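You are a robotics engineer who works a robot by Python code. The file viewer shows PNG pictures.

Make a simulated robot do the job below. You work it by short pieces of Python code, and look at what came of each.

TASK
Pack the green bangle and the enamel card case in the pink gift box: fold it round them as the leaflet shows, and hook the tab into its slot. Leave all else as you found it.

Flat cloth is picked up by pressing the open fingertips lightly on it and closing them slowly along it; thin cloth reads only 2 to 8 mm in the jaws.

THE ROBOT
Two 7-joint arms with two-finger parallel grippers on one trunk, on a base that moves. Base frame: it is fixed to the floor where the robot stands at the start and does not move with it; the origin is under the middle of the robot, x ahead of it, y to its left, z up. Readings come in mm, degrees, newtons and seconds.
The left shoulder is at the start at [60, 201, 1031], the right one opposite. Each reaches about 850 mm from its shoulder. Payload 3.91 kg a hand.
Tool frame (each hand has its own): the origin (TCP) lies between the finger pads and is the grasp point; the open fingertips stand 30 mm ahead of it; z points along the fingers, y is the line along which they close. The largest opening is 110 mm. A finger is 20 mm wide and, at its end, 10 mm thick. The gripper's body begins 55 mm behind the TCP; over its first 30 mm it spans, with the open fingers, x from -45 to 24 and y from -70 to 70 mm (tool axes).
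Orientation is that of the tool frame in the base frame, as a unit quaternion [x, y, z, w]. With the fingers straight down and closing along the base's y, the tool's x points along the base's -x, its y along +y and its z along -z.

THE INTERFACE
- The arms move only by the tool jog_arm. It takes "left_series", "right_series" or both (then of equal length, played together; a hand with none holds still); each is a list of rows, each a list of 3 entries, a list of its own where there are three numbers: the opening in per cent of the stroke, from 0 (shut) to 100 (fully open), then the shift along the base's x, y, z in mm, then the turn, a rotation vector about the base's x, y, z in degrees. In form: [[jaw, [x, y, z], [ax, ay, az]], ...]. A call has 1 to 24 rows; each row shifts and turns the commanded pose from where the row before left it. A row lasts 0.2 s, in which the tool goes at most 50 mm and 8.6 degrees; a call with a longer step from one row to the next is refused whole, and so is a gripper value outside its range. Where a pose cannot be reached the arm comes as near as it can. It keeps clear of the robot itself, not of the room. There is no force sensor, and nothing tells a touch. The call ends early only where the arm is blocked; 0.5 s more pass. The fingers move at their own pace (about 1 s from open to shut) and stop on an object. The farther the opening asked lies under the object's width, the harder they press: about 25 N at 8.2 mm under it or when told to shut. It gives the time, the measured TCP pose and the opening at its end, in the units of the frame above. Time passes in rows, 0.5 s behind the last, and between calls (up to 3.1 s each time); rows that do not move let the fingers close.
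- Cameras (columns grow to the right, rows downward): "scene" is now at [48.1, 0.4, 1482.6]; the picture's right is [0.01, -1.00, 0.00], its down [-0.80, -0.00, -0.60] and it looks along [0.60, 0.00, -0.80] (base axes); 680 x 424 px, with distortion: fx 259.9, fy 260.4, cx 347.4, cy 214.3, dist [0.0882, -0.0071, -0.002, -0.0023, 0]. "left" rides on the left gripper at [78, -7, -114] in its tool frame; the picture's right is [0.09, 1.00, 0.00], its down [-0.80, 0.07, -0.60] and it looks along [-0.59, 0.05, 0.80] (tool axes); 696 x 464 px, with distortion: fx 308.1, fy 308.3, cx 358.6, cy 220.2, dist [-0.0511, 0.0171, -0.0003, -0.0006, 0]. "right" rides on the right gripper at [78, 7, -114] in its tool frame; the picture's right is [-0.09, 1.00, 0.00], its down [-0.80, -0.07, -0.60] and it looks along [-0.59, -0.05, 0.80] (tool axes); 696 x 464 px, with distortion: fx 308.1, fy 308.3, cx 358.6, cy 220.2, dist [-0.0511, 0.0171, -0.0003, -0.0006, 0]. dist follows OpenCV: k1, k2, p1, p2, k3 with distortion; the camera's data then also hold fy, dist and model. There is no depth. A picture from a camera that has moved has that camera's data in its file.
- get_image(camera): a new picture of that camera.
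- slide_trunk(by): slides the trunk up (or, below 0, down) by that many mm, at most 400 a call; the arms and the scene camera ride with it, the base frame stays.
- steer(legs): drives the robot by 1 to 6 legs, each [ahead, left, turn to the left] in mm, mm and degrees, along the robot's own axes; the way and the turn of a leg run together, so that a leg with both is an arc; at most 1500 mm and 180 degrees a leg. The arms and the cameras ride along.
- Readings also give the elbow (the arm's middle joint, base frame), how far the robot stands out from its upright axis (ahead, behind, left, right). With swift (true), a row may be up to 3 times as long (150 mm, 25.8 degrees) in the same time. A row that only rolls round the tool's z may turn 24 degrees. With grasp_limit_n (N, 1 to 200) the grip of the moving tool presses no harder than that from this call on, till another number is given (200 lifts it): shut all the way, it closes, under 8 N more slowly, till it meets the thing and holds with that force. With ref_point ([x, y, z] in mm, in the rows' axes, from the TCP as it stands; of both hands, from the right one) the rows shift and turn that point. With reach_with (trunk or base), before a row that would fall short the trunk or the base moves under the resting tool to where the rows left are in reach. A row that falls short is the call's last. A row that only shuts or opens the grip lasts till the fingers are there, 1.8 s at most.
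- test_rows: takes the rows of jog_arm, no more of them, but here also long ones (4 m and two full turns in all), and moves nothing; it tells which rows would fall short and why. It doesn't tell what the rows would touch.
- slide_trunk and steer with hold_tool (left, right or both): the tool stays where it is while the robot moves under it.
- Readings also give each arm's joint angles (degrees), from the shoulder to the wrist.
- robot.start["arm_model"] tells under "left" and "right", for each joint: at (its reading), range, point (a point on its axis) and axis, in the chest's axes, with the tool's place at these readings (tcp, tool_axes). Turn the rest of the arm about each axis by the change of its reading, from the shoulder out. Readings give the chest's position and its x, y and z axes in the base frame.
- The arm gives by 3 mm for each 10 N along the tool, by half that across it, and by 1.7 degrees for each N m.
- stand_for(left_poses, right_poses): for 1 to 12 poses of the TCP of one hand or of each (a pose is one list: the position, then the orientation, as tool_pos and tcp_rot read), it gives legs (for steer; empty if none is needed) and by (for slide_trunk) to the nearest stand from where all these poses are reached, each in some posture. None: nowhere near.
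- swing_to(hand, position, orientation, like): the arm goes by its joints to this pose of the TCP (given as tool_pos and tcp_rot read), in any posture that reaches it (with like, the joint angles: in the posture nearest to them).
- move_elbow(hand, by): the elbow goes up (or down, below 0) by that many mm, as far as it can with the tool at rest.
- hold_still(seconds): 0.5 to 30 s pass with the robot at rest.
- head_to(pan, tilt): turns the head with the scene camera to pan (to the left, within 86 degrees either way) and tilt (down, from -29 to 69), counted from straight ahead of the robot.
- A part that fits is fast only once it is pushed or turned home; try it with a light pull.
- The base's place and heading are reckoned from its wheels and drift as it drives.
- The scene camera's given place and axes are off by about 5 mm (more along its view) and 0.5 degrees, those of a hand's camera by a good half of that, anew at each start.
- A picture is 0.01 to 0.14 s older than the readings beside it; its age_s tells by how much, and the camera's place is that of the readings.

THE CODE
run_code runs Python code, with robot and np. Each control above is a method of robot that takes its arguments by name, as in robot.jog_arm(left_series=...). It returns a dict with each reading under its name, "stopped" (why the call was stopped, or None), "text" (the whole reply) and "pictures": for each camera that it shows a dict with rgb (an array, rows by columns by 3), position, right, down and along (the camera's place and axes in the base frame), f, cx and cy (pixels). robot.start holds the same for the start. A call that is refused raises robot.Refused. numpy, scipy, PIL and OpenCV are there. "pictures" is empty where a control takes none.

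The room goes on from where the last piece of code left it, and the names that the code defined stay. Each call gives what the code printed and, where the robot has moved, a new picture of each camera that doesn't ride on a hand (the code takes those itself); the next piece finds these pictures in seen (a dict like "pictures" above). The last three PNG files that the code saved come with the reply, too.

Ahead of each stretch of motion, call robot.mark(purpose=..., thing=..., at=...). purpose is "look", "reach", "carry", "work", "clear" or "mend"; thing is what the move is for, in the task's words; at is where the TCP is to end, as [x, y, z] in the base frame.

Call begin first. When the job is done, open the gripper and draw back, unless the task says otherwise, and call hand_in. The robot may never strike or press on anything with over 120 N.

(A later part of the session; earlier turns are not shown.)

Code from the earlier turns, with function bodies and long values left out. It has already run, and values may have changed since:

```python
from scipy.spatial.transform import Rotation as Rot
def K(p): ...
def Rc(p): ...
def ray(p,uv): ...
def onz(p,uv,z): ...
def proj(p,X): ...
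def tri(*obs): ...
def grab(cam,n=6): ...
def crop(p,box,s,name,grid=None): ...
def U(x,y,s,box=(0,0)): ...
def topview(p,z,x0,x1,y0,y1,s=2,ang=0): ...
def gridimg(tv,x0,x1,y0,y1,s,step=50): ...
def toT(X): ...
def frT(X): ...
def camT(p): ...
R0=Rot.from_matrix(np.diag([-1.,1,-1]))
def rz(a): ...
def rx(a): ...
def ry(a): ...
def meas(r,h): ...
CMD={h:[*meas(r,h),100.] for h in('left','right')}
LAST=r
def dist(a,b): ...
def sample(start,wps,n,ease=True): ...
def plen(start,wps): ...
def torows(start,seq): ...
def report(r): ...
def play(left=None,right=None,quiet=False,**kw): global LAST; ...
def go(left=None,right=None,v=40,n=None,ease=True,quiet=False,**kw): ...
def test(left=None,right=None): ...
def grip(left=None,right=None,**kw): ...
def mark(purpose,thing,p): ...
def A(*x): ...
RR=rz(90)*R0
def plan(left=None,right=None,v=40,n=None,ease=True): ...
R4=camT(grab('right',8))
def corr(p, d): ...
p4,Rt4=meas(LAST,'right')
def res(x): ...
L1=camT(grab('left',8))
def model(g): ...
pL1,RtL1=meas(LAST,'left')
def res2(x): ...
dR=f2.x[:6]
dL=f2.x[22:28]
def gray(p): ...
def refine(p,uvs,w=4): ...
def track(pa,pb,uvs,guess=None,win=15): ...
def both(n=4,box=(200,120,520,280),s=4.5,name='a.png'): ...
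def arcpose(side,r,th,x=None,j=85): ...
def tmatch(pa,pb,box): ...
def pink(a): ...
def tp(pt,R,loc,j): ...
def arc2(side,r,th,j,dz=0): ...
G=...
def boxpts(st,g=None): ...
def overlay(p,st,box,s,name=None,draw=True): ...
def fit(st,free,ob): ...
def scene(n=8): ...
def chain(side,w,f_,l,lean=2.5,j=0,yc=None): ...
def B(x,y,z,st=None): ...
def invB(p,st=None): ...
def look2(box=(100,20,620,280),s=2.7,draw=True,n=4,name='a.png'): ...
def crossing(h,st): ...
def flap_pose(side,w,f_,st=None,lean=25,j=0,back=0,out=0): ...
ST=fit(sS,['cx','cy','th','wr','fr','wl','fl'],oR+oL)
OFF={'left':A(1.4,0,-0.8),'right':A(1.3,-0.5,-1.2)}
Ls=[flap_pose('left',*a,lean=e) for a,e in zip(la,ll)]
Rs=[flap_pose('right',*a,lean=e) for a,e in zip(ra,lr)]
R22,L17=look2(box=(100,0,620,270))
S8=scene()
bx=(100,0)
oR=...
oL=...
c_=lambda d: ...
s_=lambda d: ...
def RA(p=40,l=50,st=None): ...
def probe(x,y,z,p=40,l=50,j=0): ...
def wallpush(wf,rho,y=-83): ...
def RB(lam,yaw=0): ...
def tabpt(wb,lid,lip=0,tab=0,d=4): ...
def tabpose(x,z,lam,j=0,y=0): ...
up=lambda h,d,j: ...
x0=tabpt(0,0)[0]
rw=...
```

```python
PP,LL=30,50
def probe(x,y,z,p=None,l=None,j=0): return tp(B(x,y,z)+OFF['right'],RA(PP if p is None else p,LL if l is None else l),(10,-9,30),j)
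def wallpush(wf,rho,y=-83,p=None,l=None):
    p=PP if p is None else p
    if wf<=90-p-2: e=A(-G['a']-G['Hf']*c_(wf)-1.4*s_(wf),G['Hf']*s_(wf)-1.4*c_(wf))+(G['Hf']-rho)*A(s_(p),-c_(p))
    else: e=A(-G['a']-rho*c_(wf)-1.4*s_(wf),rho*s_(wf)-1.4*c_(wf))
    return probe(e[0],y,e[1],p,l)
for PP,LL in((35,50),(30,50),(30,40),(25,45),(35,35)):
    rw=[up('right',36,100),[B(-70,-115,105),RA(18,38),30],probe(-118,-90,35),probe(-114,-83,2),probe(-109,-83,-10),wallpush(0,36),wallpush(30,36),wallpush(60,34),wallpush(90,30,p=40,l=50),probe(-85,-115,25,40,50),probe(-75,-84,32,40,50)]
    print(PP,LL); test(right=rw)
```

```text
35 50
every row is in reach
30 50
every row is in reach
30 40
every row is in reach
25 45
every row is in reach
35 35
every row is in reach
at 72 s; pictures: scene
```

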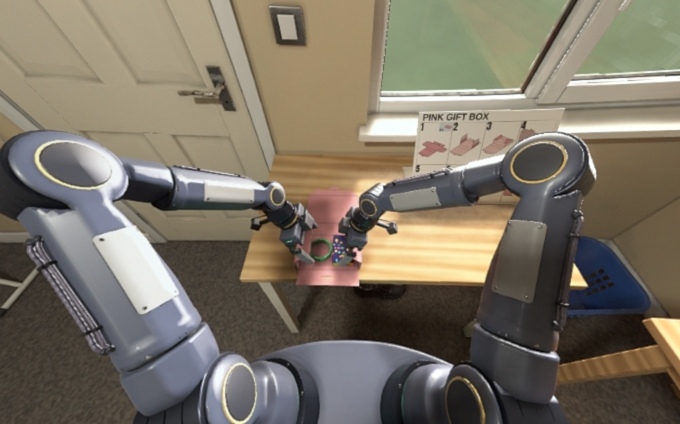

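```python
PP,LL=35,45; LAM=15
lw=[up('left',32,100),[B(110,45,120),RB(5,-45),75],tabpose(x0-2,45,LAM,52),tabpose(x0,16,LAM,50)]
rw=[up('right',38,100),[B(-60,-112,118),RA(14,33),60],probe(-118,-90,45),probe(-115,-84,6)]
pl_=plan(left=lw,right=rw,v=44); print(len(pl_['left']))
t_=test(**pl_)
if 'every row' in t_['text']:
    mark('reach','pink gift box, tab and front wall',lw[-1][0])
    play(**pl_,grasp_limit_n=200)
    R23,L18=look2(box=(100,0,620,290),s=2.5); S9=scene(); overlay(S9,ST,(265,180,405,305),9,'b.png')
```

```text
16
every row is in reach
t 75.6 stopped: None
left p [228.1  40.1  44.9] err [-1.  -0.7  1.4] rot err [0.27, -0.09, 0.01] grip 55.6 q [-14.6, 78.0, -10.0, 39.1, -16.1, 53.2, 19.0] elb [-109.5  119.3  360.7]
right p [-174.8  -60.8   19.2] err [-1.  -1.9 -0.3] rot err [-0.01, 0.1, 0.08] grip 0.0 q [3.2, 63.1, -3.7, 142.6, -39.4, -58.5, -82.8] elb [-123.6 -297.7  404.3]
at 76 s; pictures: scene, a.png, b.png
```

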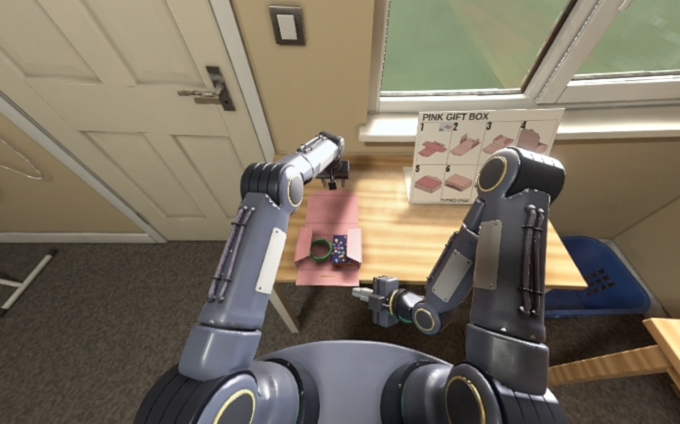

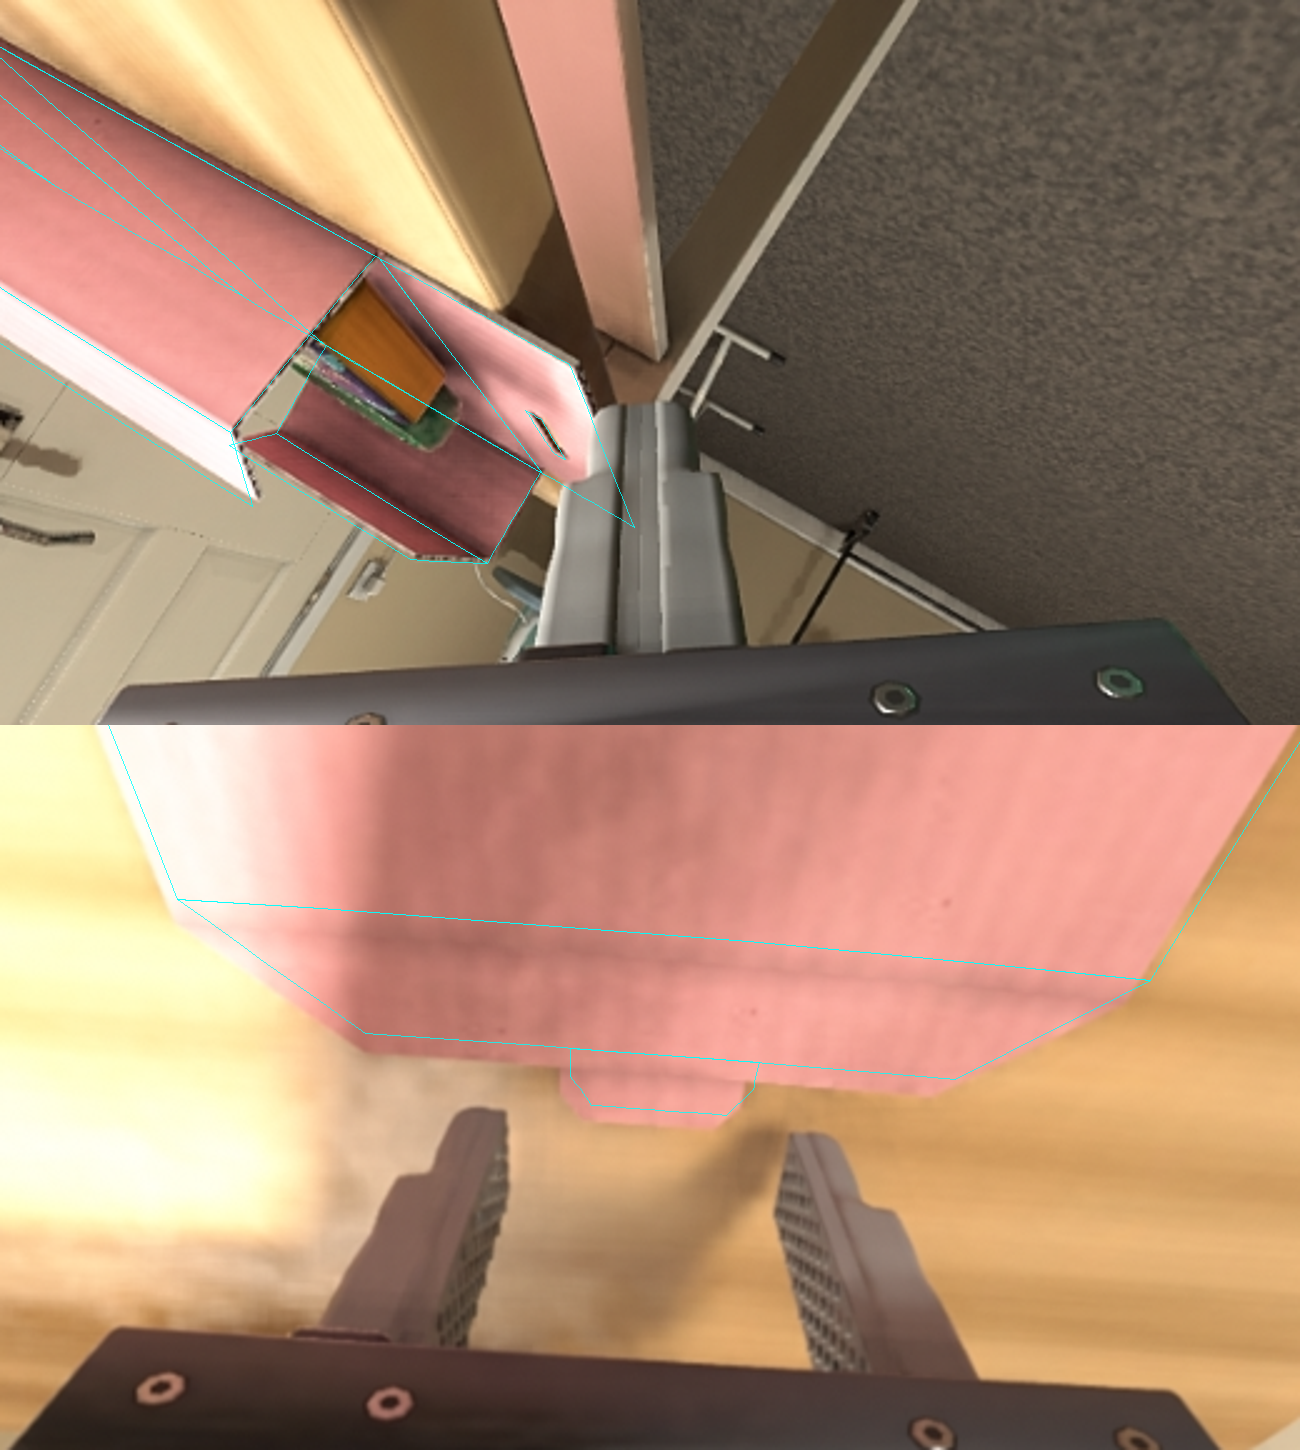

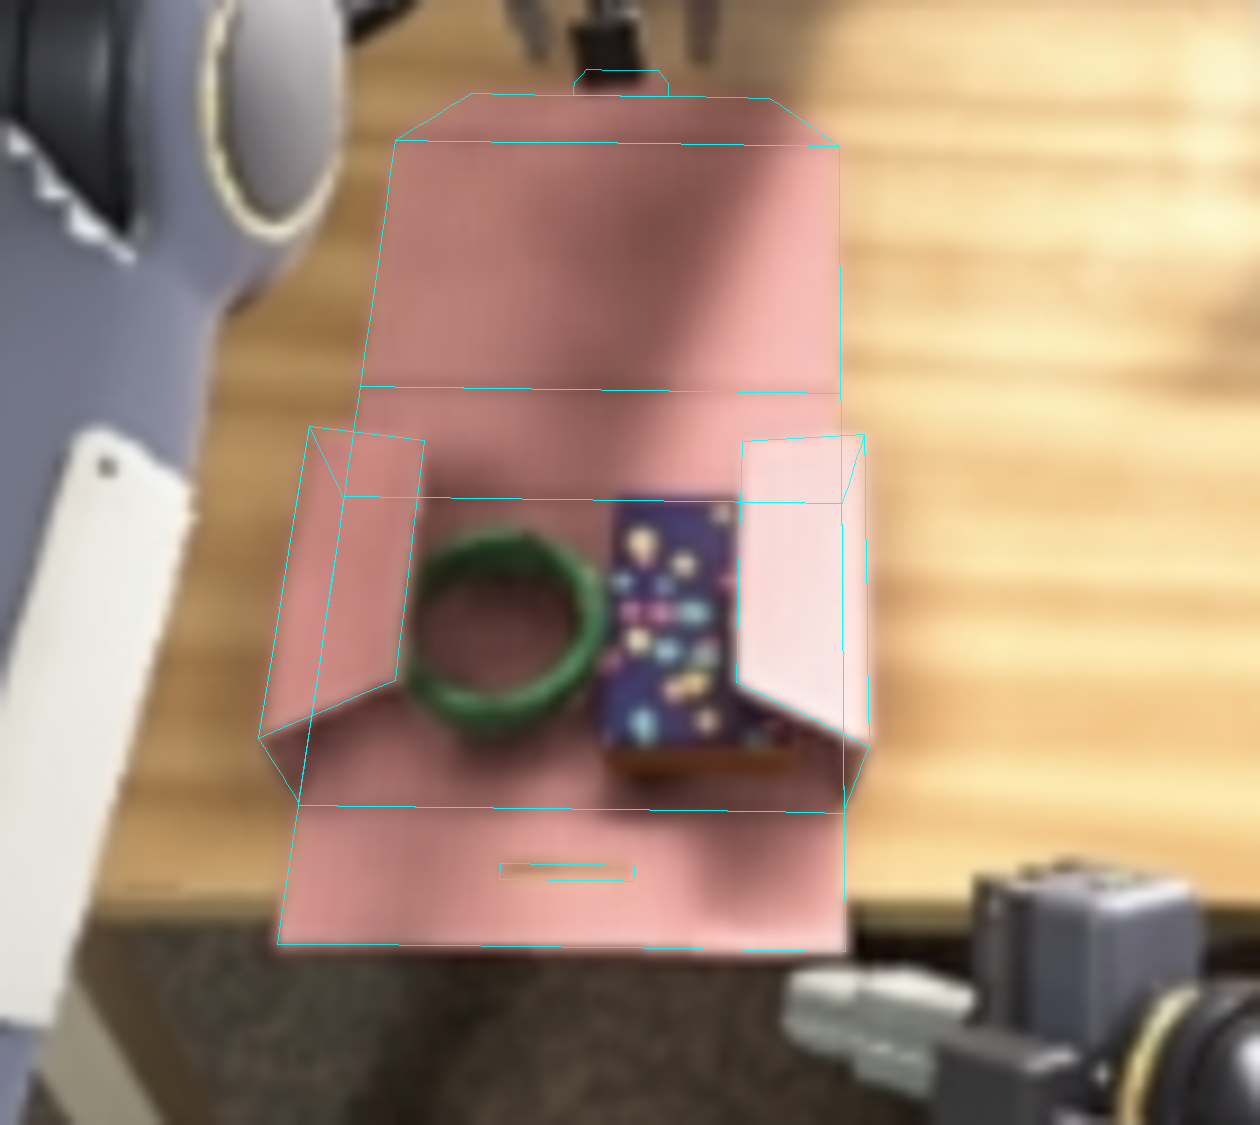

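```python
bx=(100,0)
crop(L18,(270,120,450,215),8,'a.png')
oL=[(L18,k,U(u,v-725,2.5,bx)) for k,(u,v) in dict(lidR=(173,918),lidL=(1130,1003),lipR=(365,1052),lipL=(935,1098),tbR=(560,1068),tbL=(745,1084)).items()]
b_=fit(ST,['cx','cy','th','z'],oL); b_=fit(ST,['cx','cy','th'],oL)
for p,k,uv in oL: print(k,invB(onz(p,uv,ST['z'])))
for uv in[(560,1098),(583,1118),(720,1128),(742,1110)]: print(invB(onz(L18,U(uv[0],uv[1]-725,2.5,bx),ST['z'])))
```

```text
{'cx': -32.3, 'cy': 39.9, 'th': -0.2, 'z': -2.9} res [0.7, 1.0, -0.8, 0.8, -2.3, -0.4, 1.4, 0.1, 0.5, -0.7, 0.5, -1.0]
{'cx': -32.1, 'cy': 39.9, 'th': -0.2} res [1.3, 1.0, -1.3, 0.7, -2.0, -0.5, 1.1, -0.1, 0.6, -0.8, 0.4, -1.2]
lidR [236.2 -92.8  -0. ]
lidL [237.5  89.3  -0. ]
lipR [263.1 -63.   -0. ]
lipL [263.8  59.5  -0. ]
tbR [263.7 -22.   -0. ]
tbL [264.2  17.6  -0. ]
[271.7 -22.1  -0. ]
[276.8 -17.   -0. ]
[276.8  14.1  -0. ]
[271.3  18.2  -0. ]
at 76 s; pictures: a.png
```

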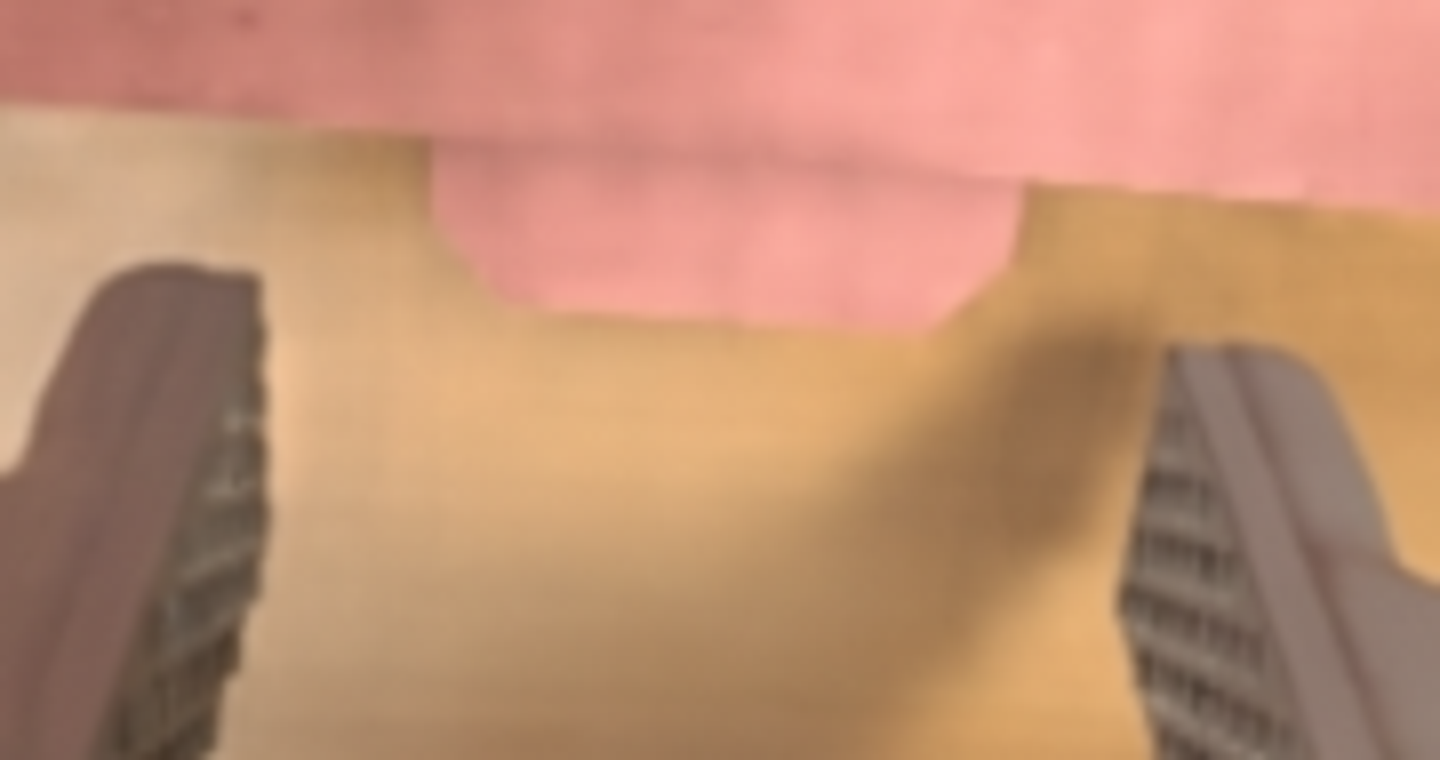

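```python
def toolpose_from_cam(p,h):
    # TCP pose that belongs to a corrected hand picture
    ref,pr_,Rr_=(corr(L1,dL),pL1,RtL1) if h=='left' else (corr(R4,dR),p4,Rt4)
    Rrel=Rc(ref)@Rr_.as_matrix(); prel=Rc(ref)@(pr_-ref['position'])
    return p['position']+Rc(p).T@prel, Rot.from_matrix(Rc(p).T@Rrel)
pt,Rt=toolpose_from_cam(L18,'left'); cnow=invB(pt+Rt.apply([10,0,30])); print(cnow,invB(meas(LAST,'left')[0]+meas(LAST,'left')[1].apply([10,0,30])))
d=A(267.4,-2.1,-0.7)-cnow; print(d)
tgt=CMD['left'][0]+d+A(0,0,-1.6)
lw=[[tgt+A(0,0,7),CMD['left'][1],48],[tgt,CMD['left'][1],46]]
rw=[probe(-111,-82,-5),probe(-103,-81,-13)]
t_=test(left=lw,right=rw)
if 'every row' in t_['text']:
    go(left=lw,right=rw,n=5)
    R24,L19=look2(box=(230,110,490,230),s=5.5,draw=False)
```

```text
[262.6  -2.7  16.4] [263.   -0.5  16.6]
[  4.8   0.6 -17.1]
every row is in reach
t 76.9 stopped: None
left p [232.9  41.2  26.3] err [-1.  -0.3  1.5] rot err [0.27, -0.09, 0.01] grip 50.6 q [-13.5, 81.3, -9.8, 34.9, -15.9, 54.0, 18.2] elb [-102.   116.7  340.6]
right p [-163.   -57.4    2. ] err [-1.1 -1.5  1.5] rot err [0.13, 0.15, 0.13] grip 0.0 q [3.5, 66.4, -3.6, 138.5, -39.8, -57.8, -82.1] elb [-116.1 -292.   386.8]
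at 77 s; pictures: scene, a.png
```

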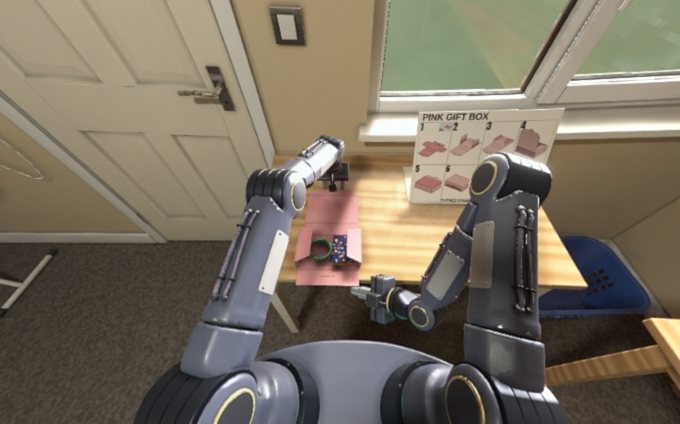

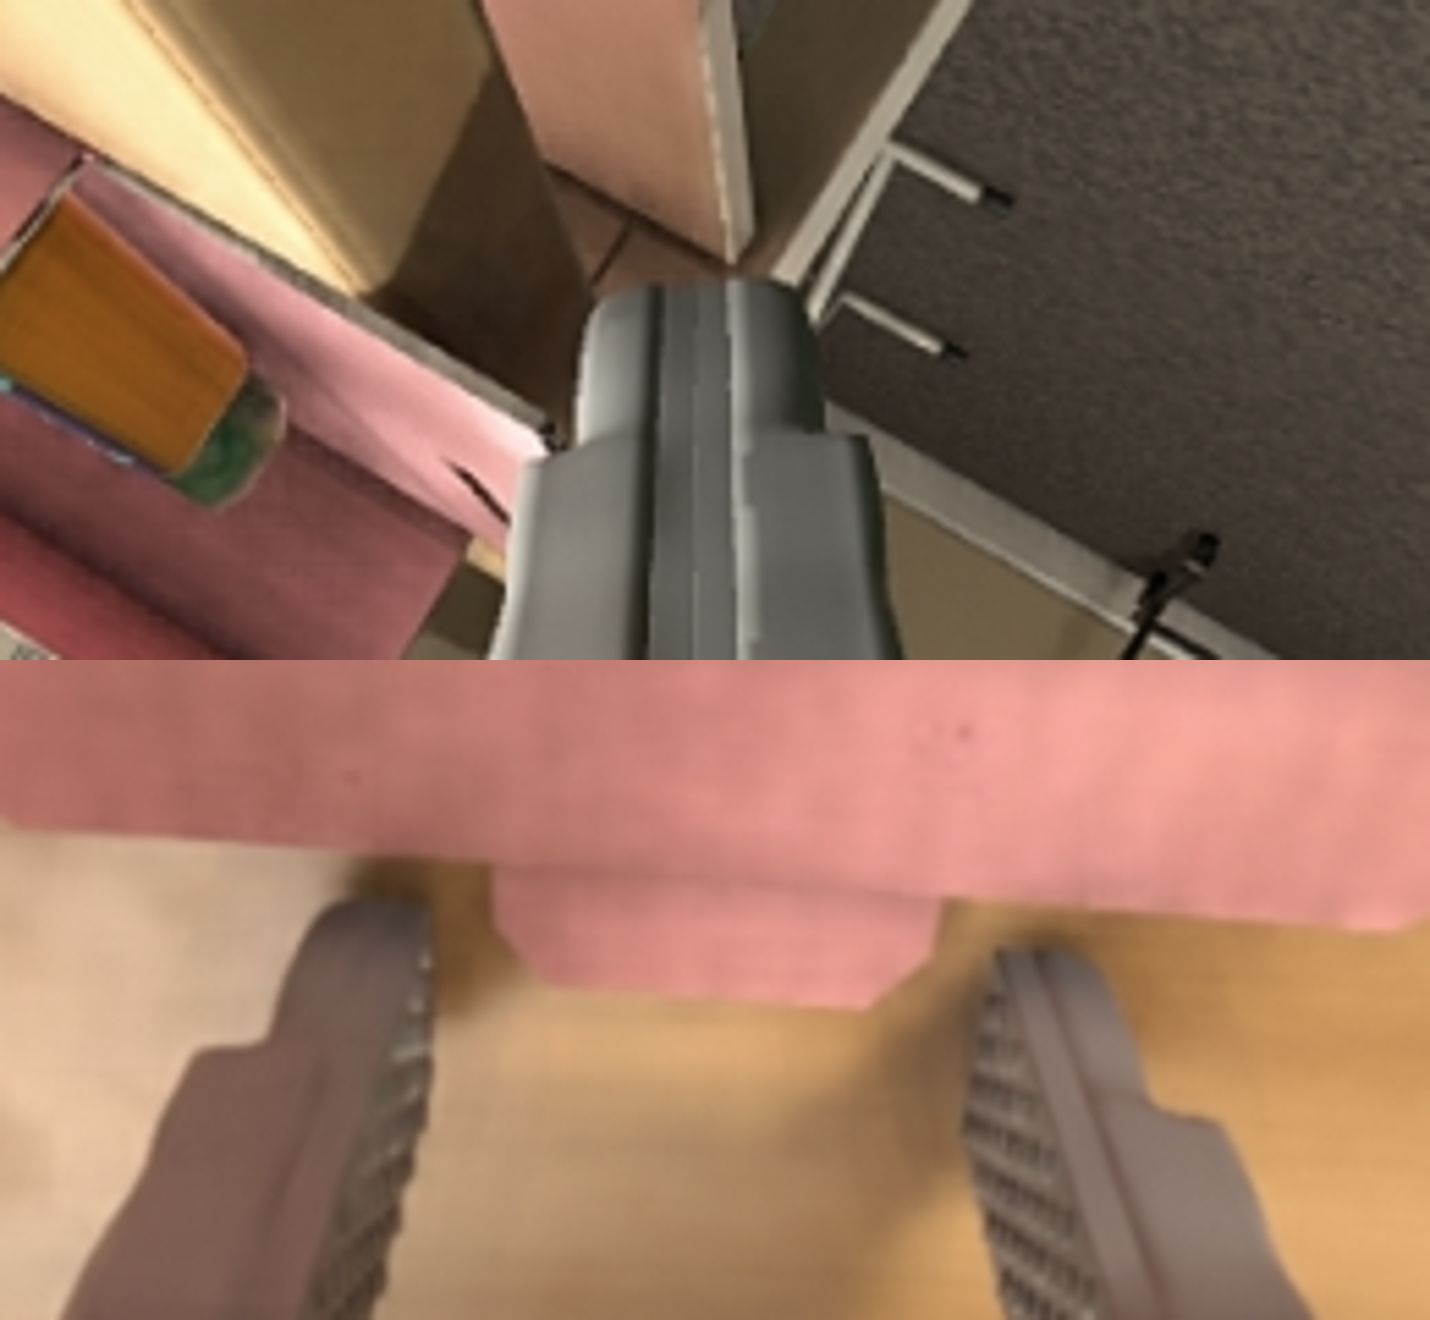

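```python
go(left=[[CMD['left'][0]+A(-0.3,0,-2.3),CMD['left'][1],46]],n=1,grasp_limit_n=9)
L20=corr(camT(grab('left',4)),dL)
print(track(L19,L20,[U(493,208,5.5,(230,110)),U(944,238,5.5,(230,110))],win=21)-[U(493,208,5.5,(230,110)),U(944,238,5.5,(230,110))])
crop(L20,(270,120,450,215),8,'a.png')
```

```text
t 77.3 stopped: None
left p [232.8  41.4  26.3] err [-0.8 -0.1  3.8] rot err [0.07, -0.27, -0.04] grip 50.8 q [-13.5, 81.1, -9.7, 35.3, -15.9, 53.6, 18.2] elb [-102.6  117.5  341.9]
right p [-162.8  -57.4    2.3] err [-0.9 -1.5  1.8] rot err [0.13, 0.15, 0.13] grip 0.0 q [3.4, 66.3, -3.6, 138.4, -39.8, -57.8, -82.1] elb [-117.  -291.9  387.2]
[[-0.7  0.4]
 [ 0.1  0.9]]
at 77 s; pictures: scene, a.png
```

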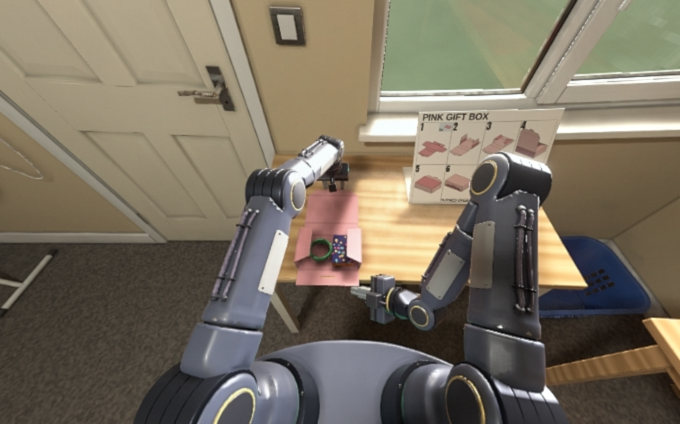

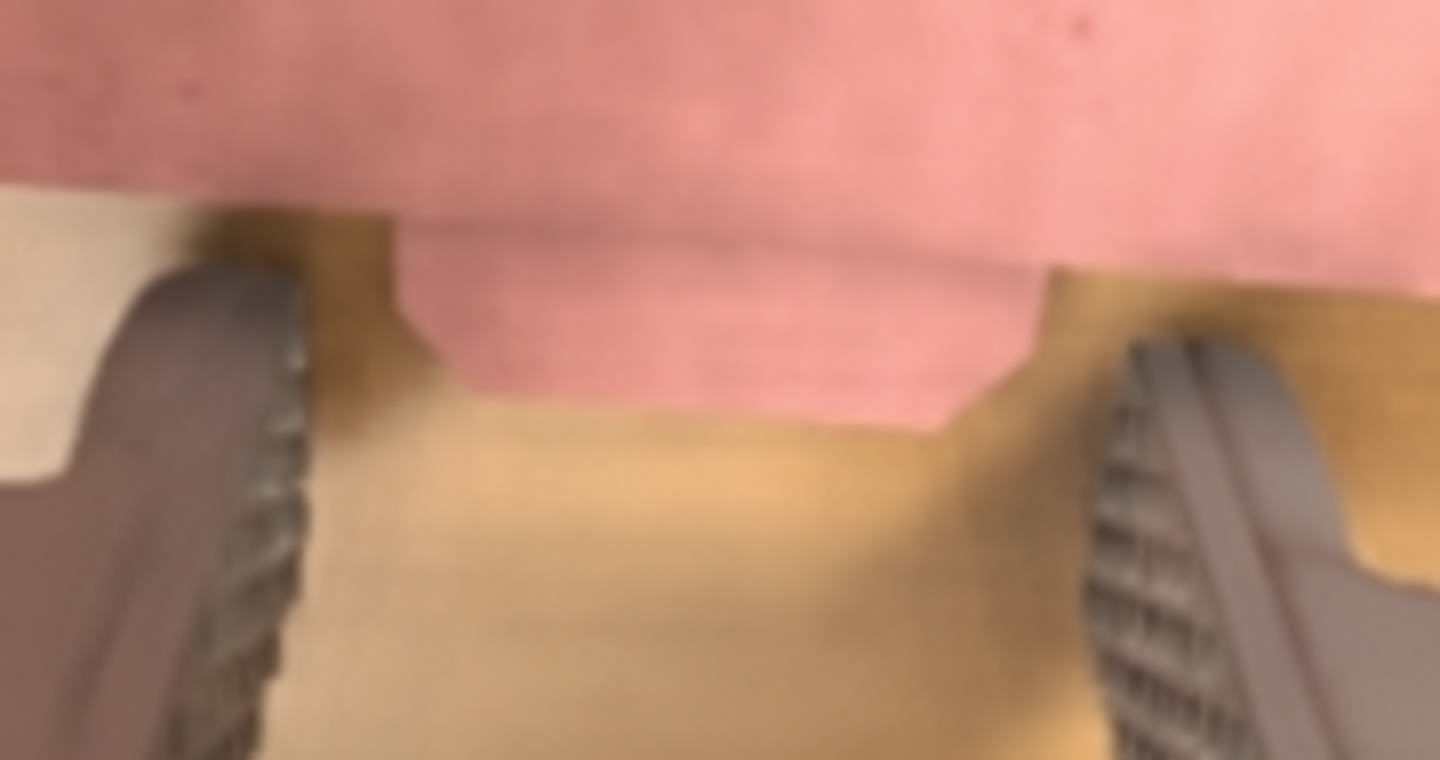

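```python
go(left=[[CMD['left'][0]+A(-3.0,0,0.5),CMD['left'][1],46]],n=1,quiet=True)
mark('work','pink gift box, tab',CMD['left'][0])
rr=grip(left=0)
L20=corr(camT(grab('left',4)),dL)
crop(L20,(270,120,450,215),8,'a.png')
```

```text
t 79.8 stopped: None
left p [229.8  42.   28.6] err [-0.8  0.6  5.6] rot err [0.07, -0.25, -0.02] grip 39.4 q [-13.7, 80.4, -9.9, 36.9, -16.0, 52.7, 18.6] elb [-100.7  117.9  347.3]
right p [-164.  -56.    1.] err [-2.2 -0.1  0.5] rot err [-0.08, -0.05, 0.17] grip 0.0 q [3.5, 66.2, -3.6, 138.5, -39.9, -57.7, -82.0] elb [-116.7 -293.3  386.8]
at 80 s; pictures: scene, a.png
```

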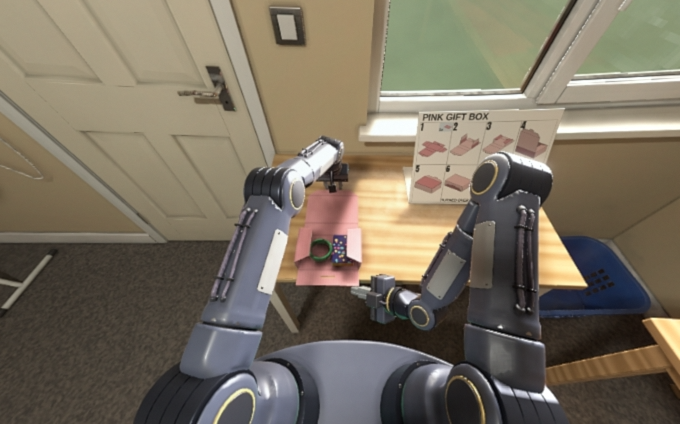

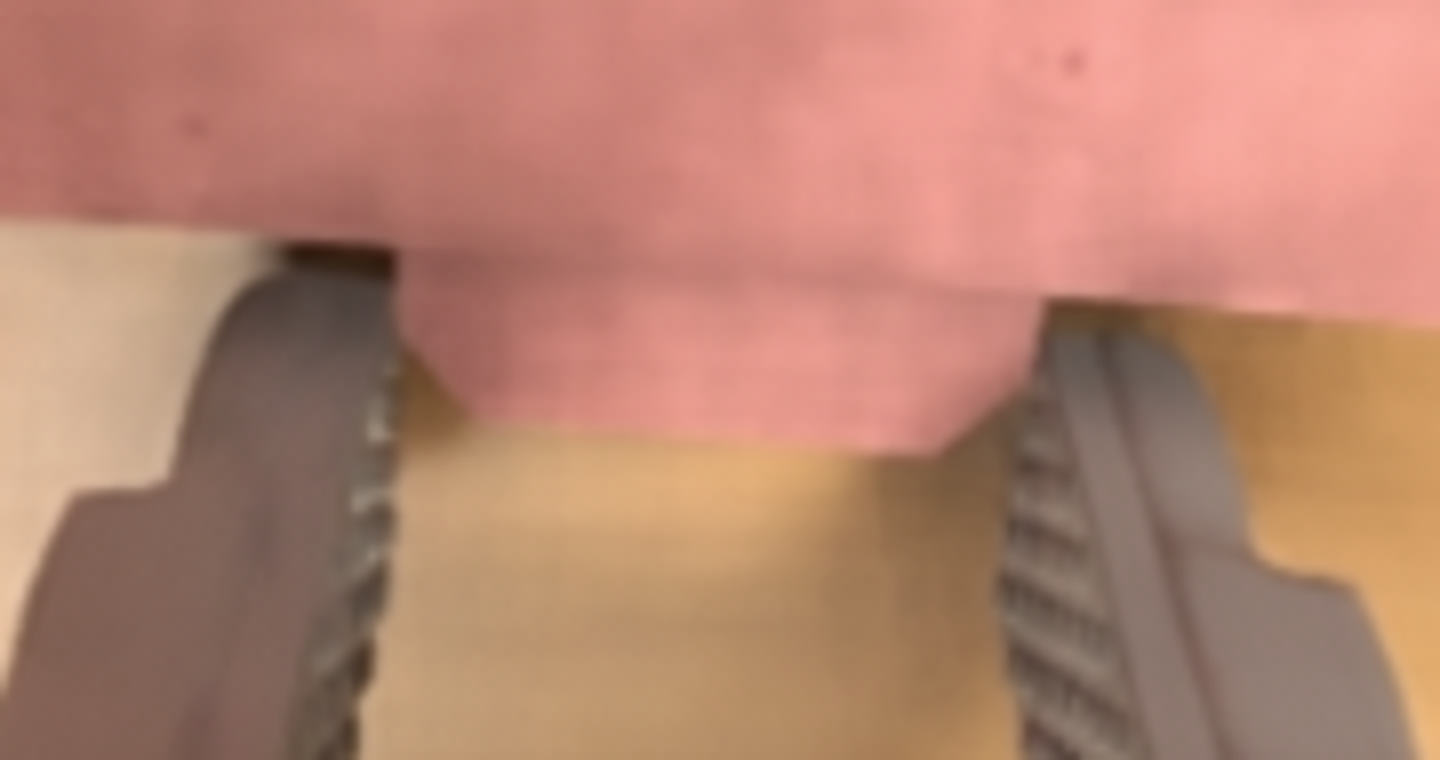

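```python
Rs=[wallpush(w,r_,y=-82) for w,r_ in[(0,36),(8,36),(19,36),(31,36),(43,36),(55,35),(66,33),(76,31),(84,30),(88,30)]]
t_=test(right=Rs)
if 'every row' in t_['text']:
    mark('work','pink gift box, front wall',Rs[-1][0])
    play(right=Rs); ST['wf']=86
    R25=corr(camT(grab('right',4)),dR); overlay(R25,ST,(100,0,620,290),2.8,'a.png'); S10=scene(); overlay(S10,ST,(265,180,405,305),9,'b.png')
```

```text
every row is in reach
t 82.3 stopped: None
left p [232.2  43.   26.8] err [1.6 1.6 3.8] rot err [0.03, -0.74, 0.18] grip 39.4 q [-13.6, 80.5, -10.0, 36.7, -16.1, 52.3, 18.8] elb [-105.5  119.9  348.3]
right p [-123.2  -59.2   43.5] err [-1.3 -2.4  0.1] rot err [0.19, 0.2, 0.25] grip 0.0 q [2.7, 53.2, -0.2, 136.7, -43.7, -44.8, -71.5] elb [-154.  -312.   454.6]
at 82 s; pictures: scene, a.png, b.png
```

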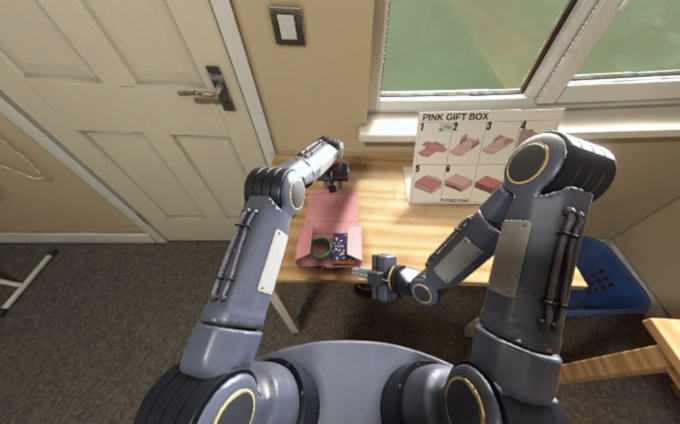

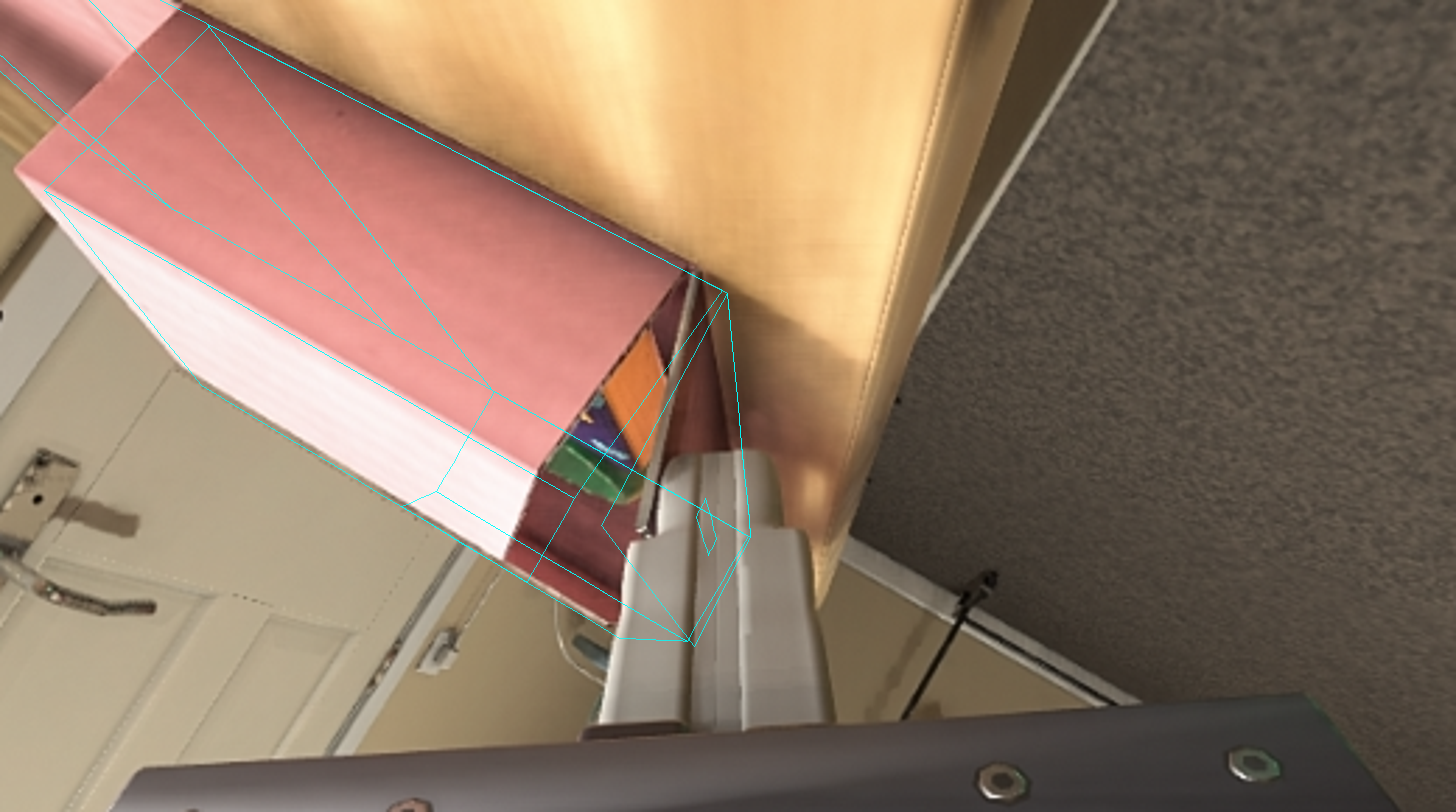

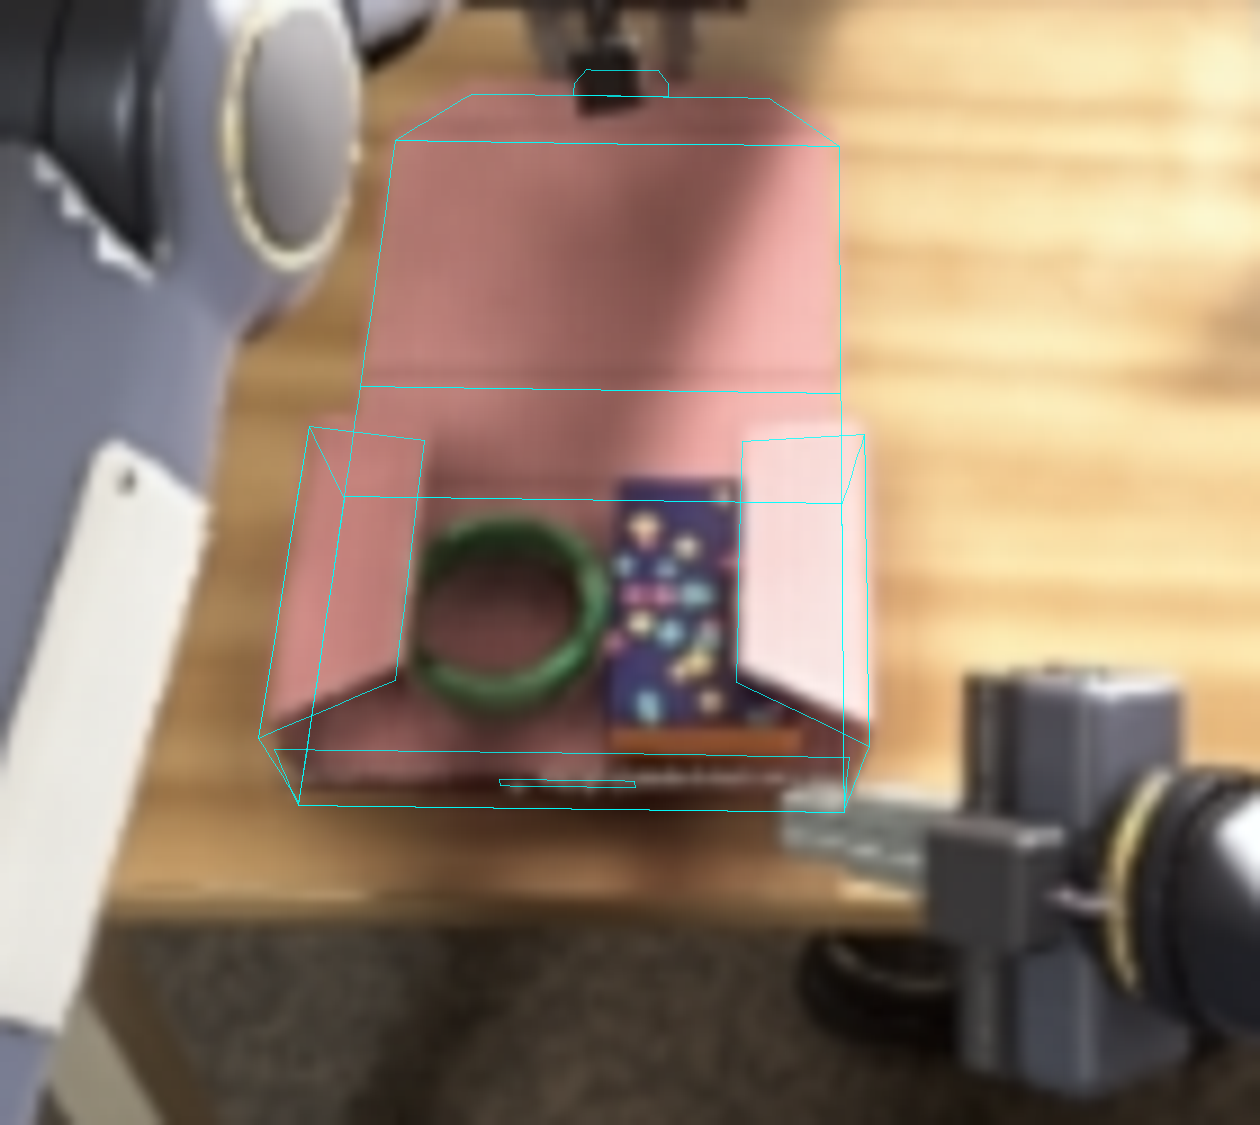

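```python
L21=corr(camT(grab('left',4)),dL); crop(L21,(270,120,450,215),8,'a.png')
crop(R25,(270,80,410,240),8,'b.png')
bx=(100,0)
a_=fit(dict(ST,wf=65),['cx','cy','th','wf','wr'],[(R25,k,U(*uv,2.8,bx)) for k,uv in dict(rbF=(177,6),rwF=(14,170),rwN=(540,470),bNR=(693,266),fwR=(640,530)).items()])
```

```text
{'cx': -31.4, 'cy': 37.6, 'th': 0.8, 'wf': 69.6, 'wr': 82.3} res [1.1, -0.3, -0.8, 0.3, -1.2, 1.4, 0.6, 0.5, 0.2, -1.4]
at 82 s; pictures: a.png, b.png
```

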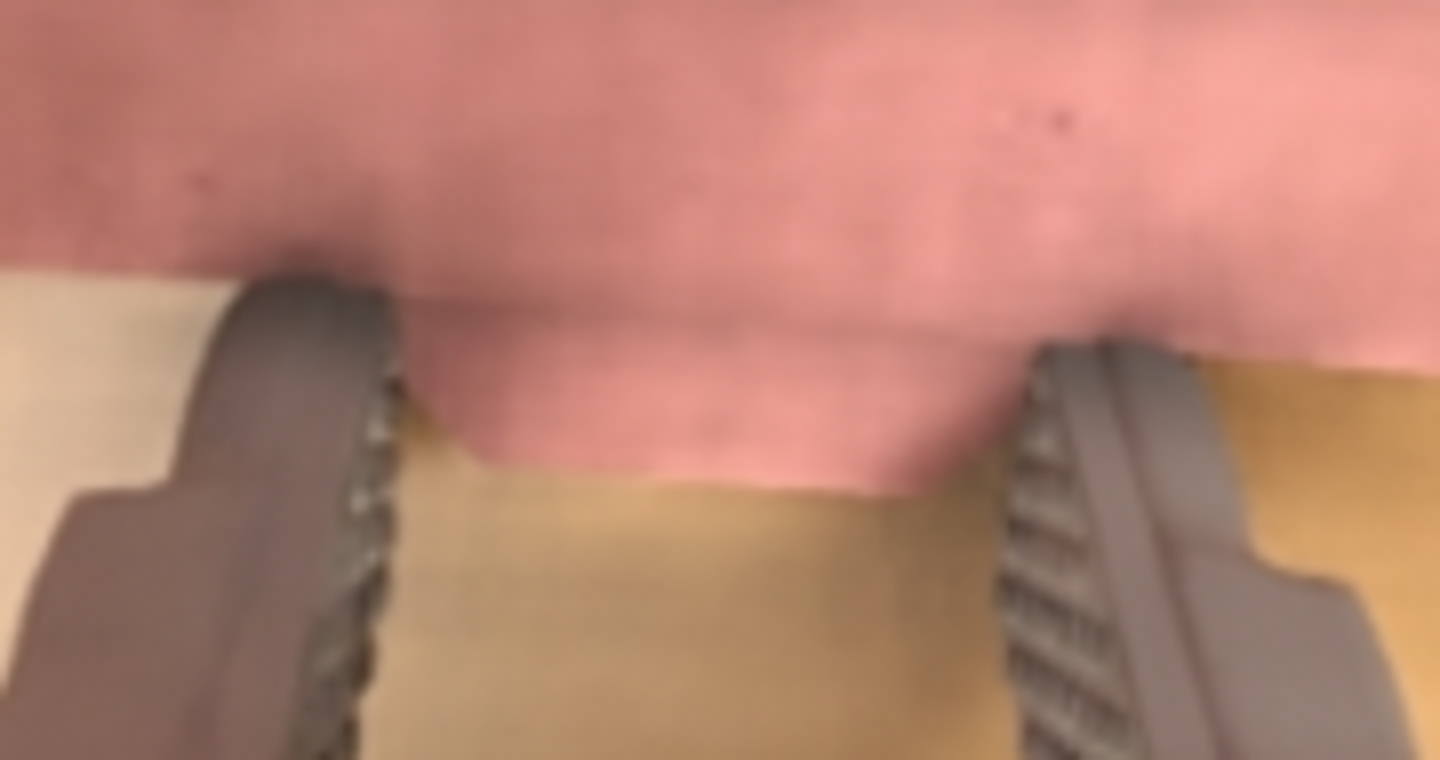

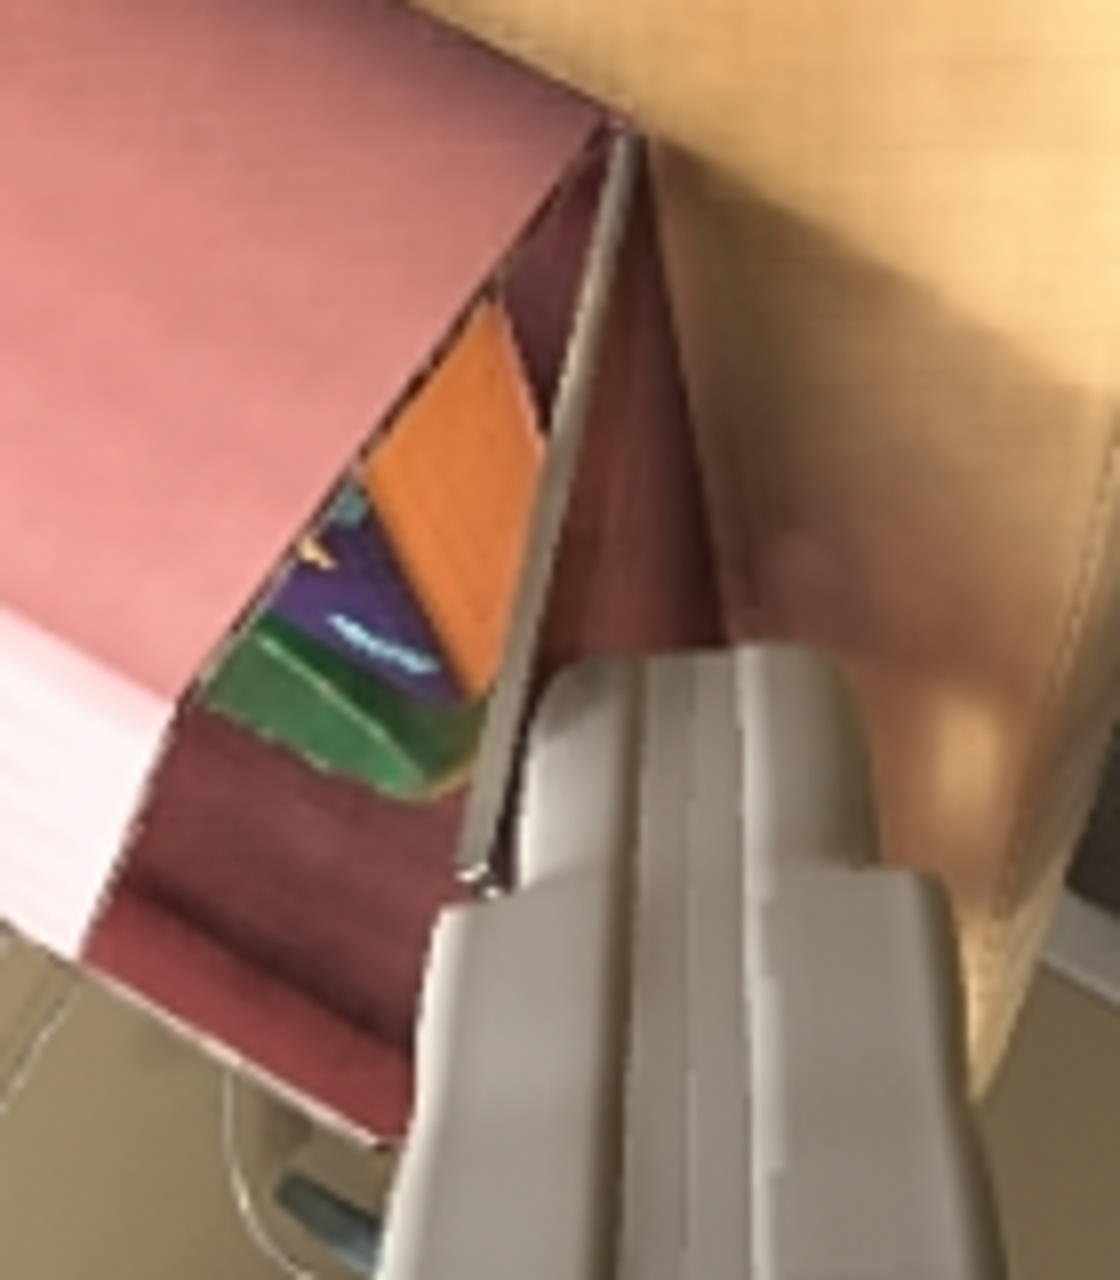

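```python
p0,Rr0,_=CMD['right']
mark('work','pink gift box, front wall',p0+A(7.5,0,9))
play(right=[[p0+A(*d),Rr0,0] for d in[(-1,0,4),(1,0,8),(5,0,9),(7.5,0,9)]])
R26=corr(camT(grab('right',4)),dR); ST.update(cx=-33,cy=38.5,th=0.5,wf=88); overlay(R26,ST,(100,0,620,290),2.8,'a.png'); S10=scene(); overlay(S10,ST,(265,180,405,305),9,'b.png')
```

```text
t 83.5 stopped: None
left p [231.7  42.8  26.8] err [1.1 1.4 3.8] rot err [0.03, -0.74, 0.18] grip 39.4 q [-13.6, 80.5, -10.0, 36.7, -16.0, 52.4, 18.7] elb [-105.5  119.9  348.3]
right p [-118.1  -57.8   53.6] err [-3.7 -1.   1.2] rot err [-0.17, 0.41, 0.19] grip 0.0 q [2.5, 51.1, 0.6, 136.2, -44.2, -42.5, -69.5] elb [-161.7 -312.4  461.5]
at 83 s; pictures: scene, a.png, b.png
```

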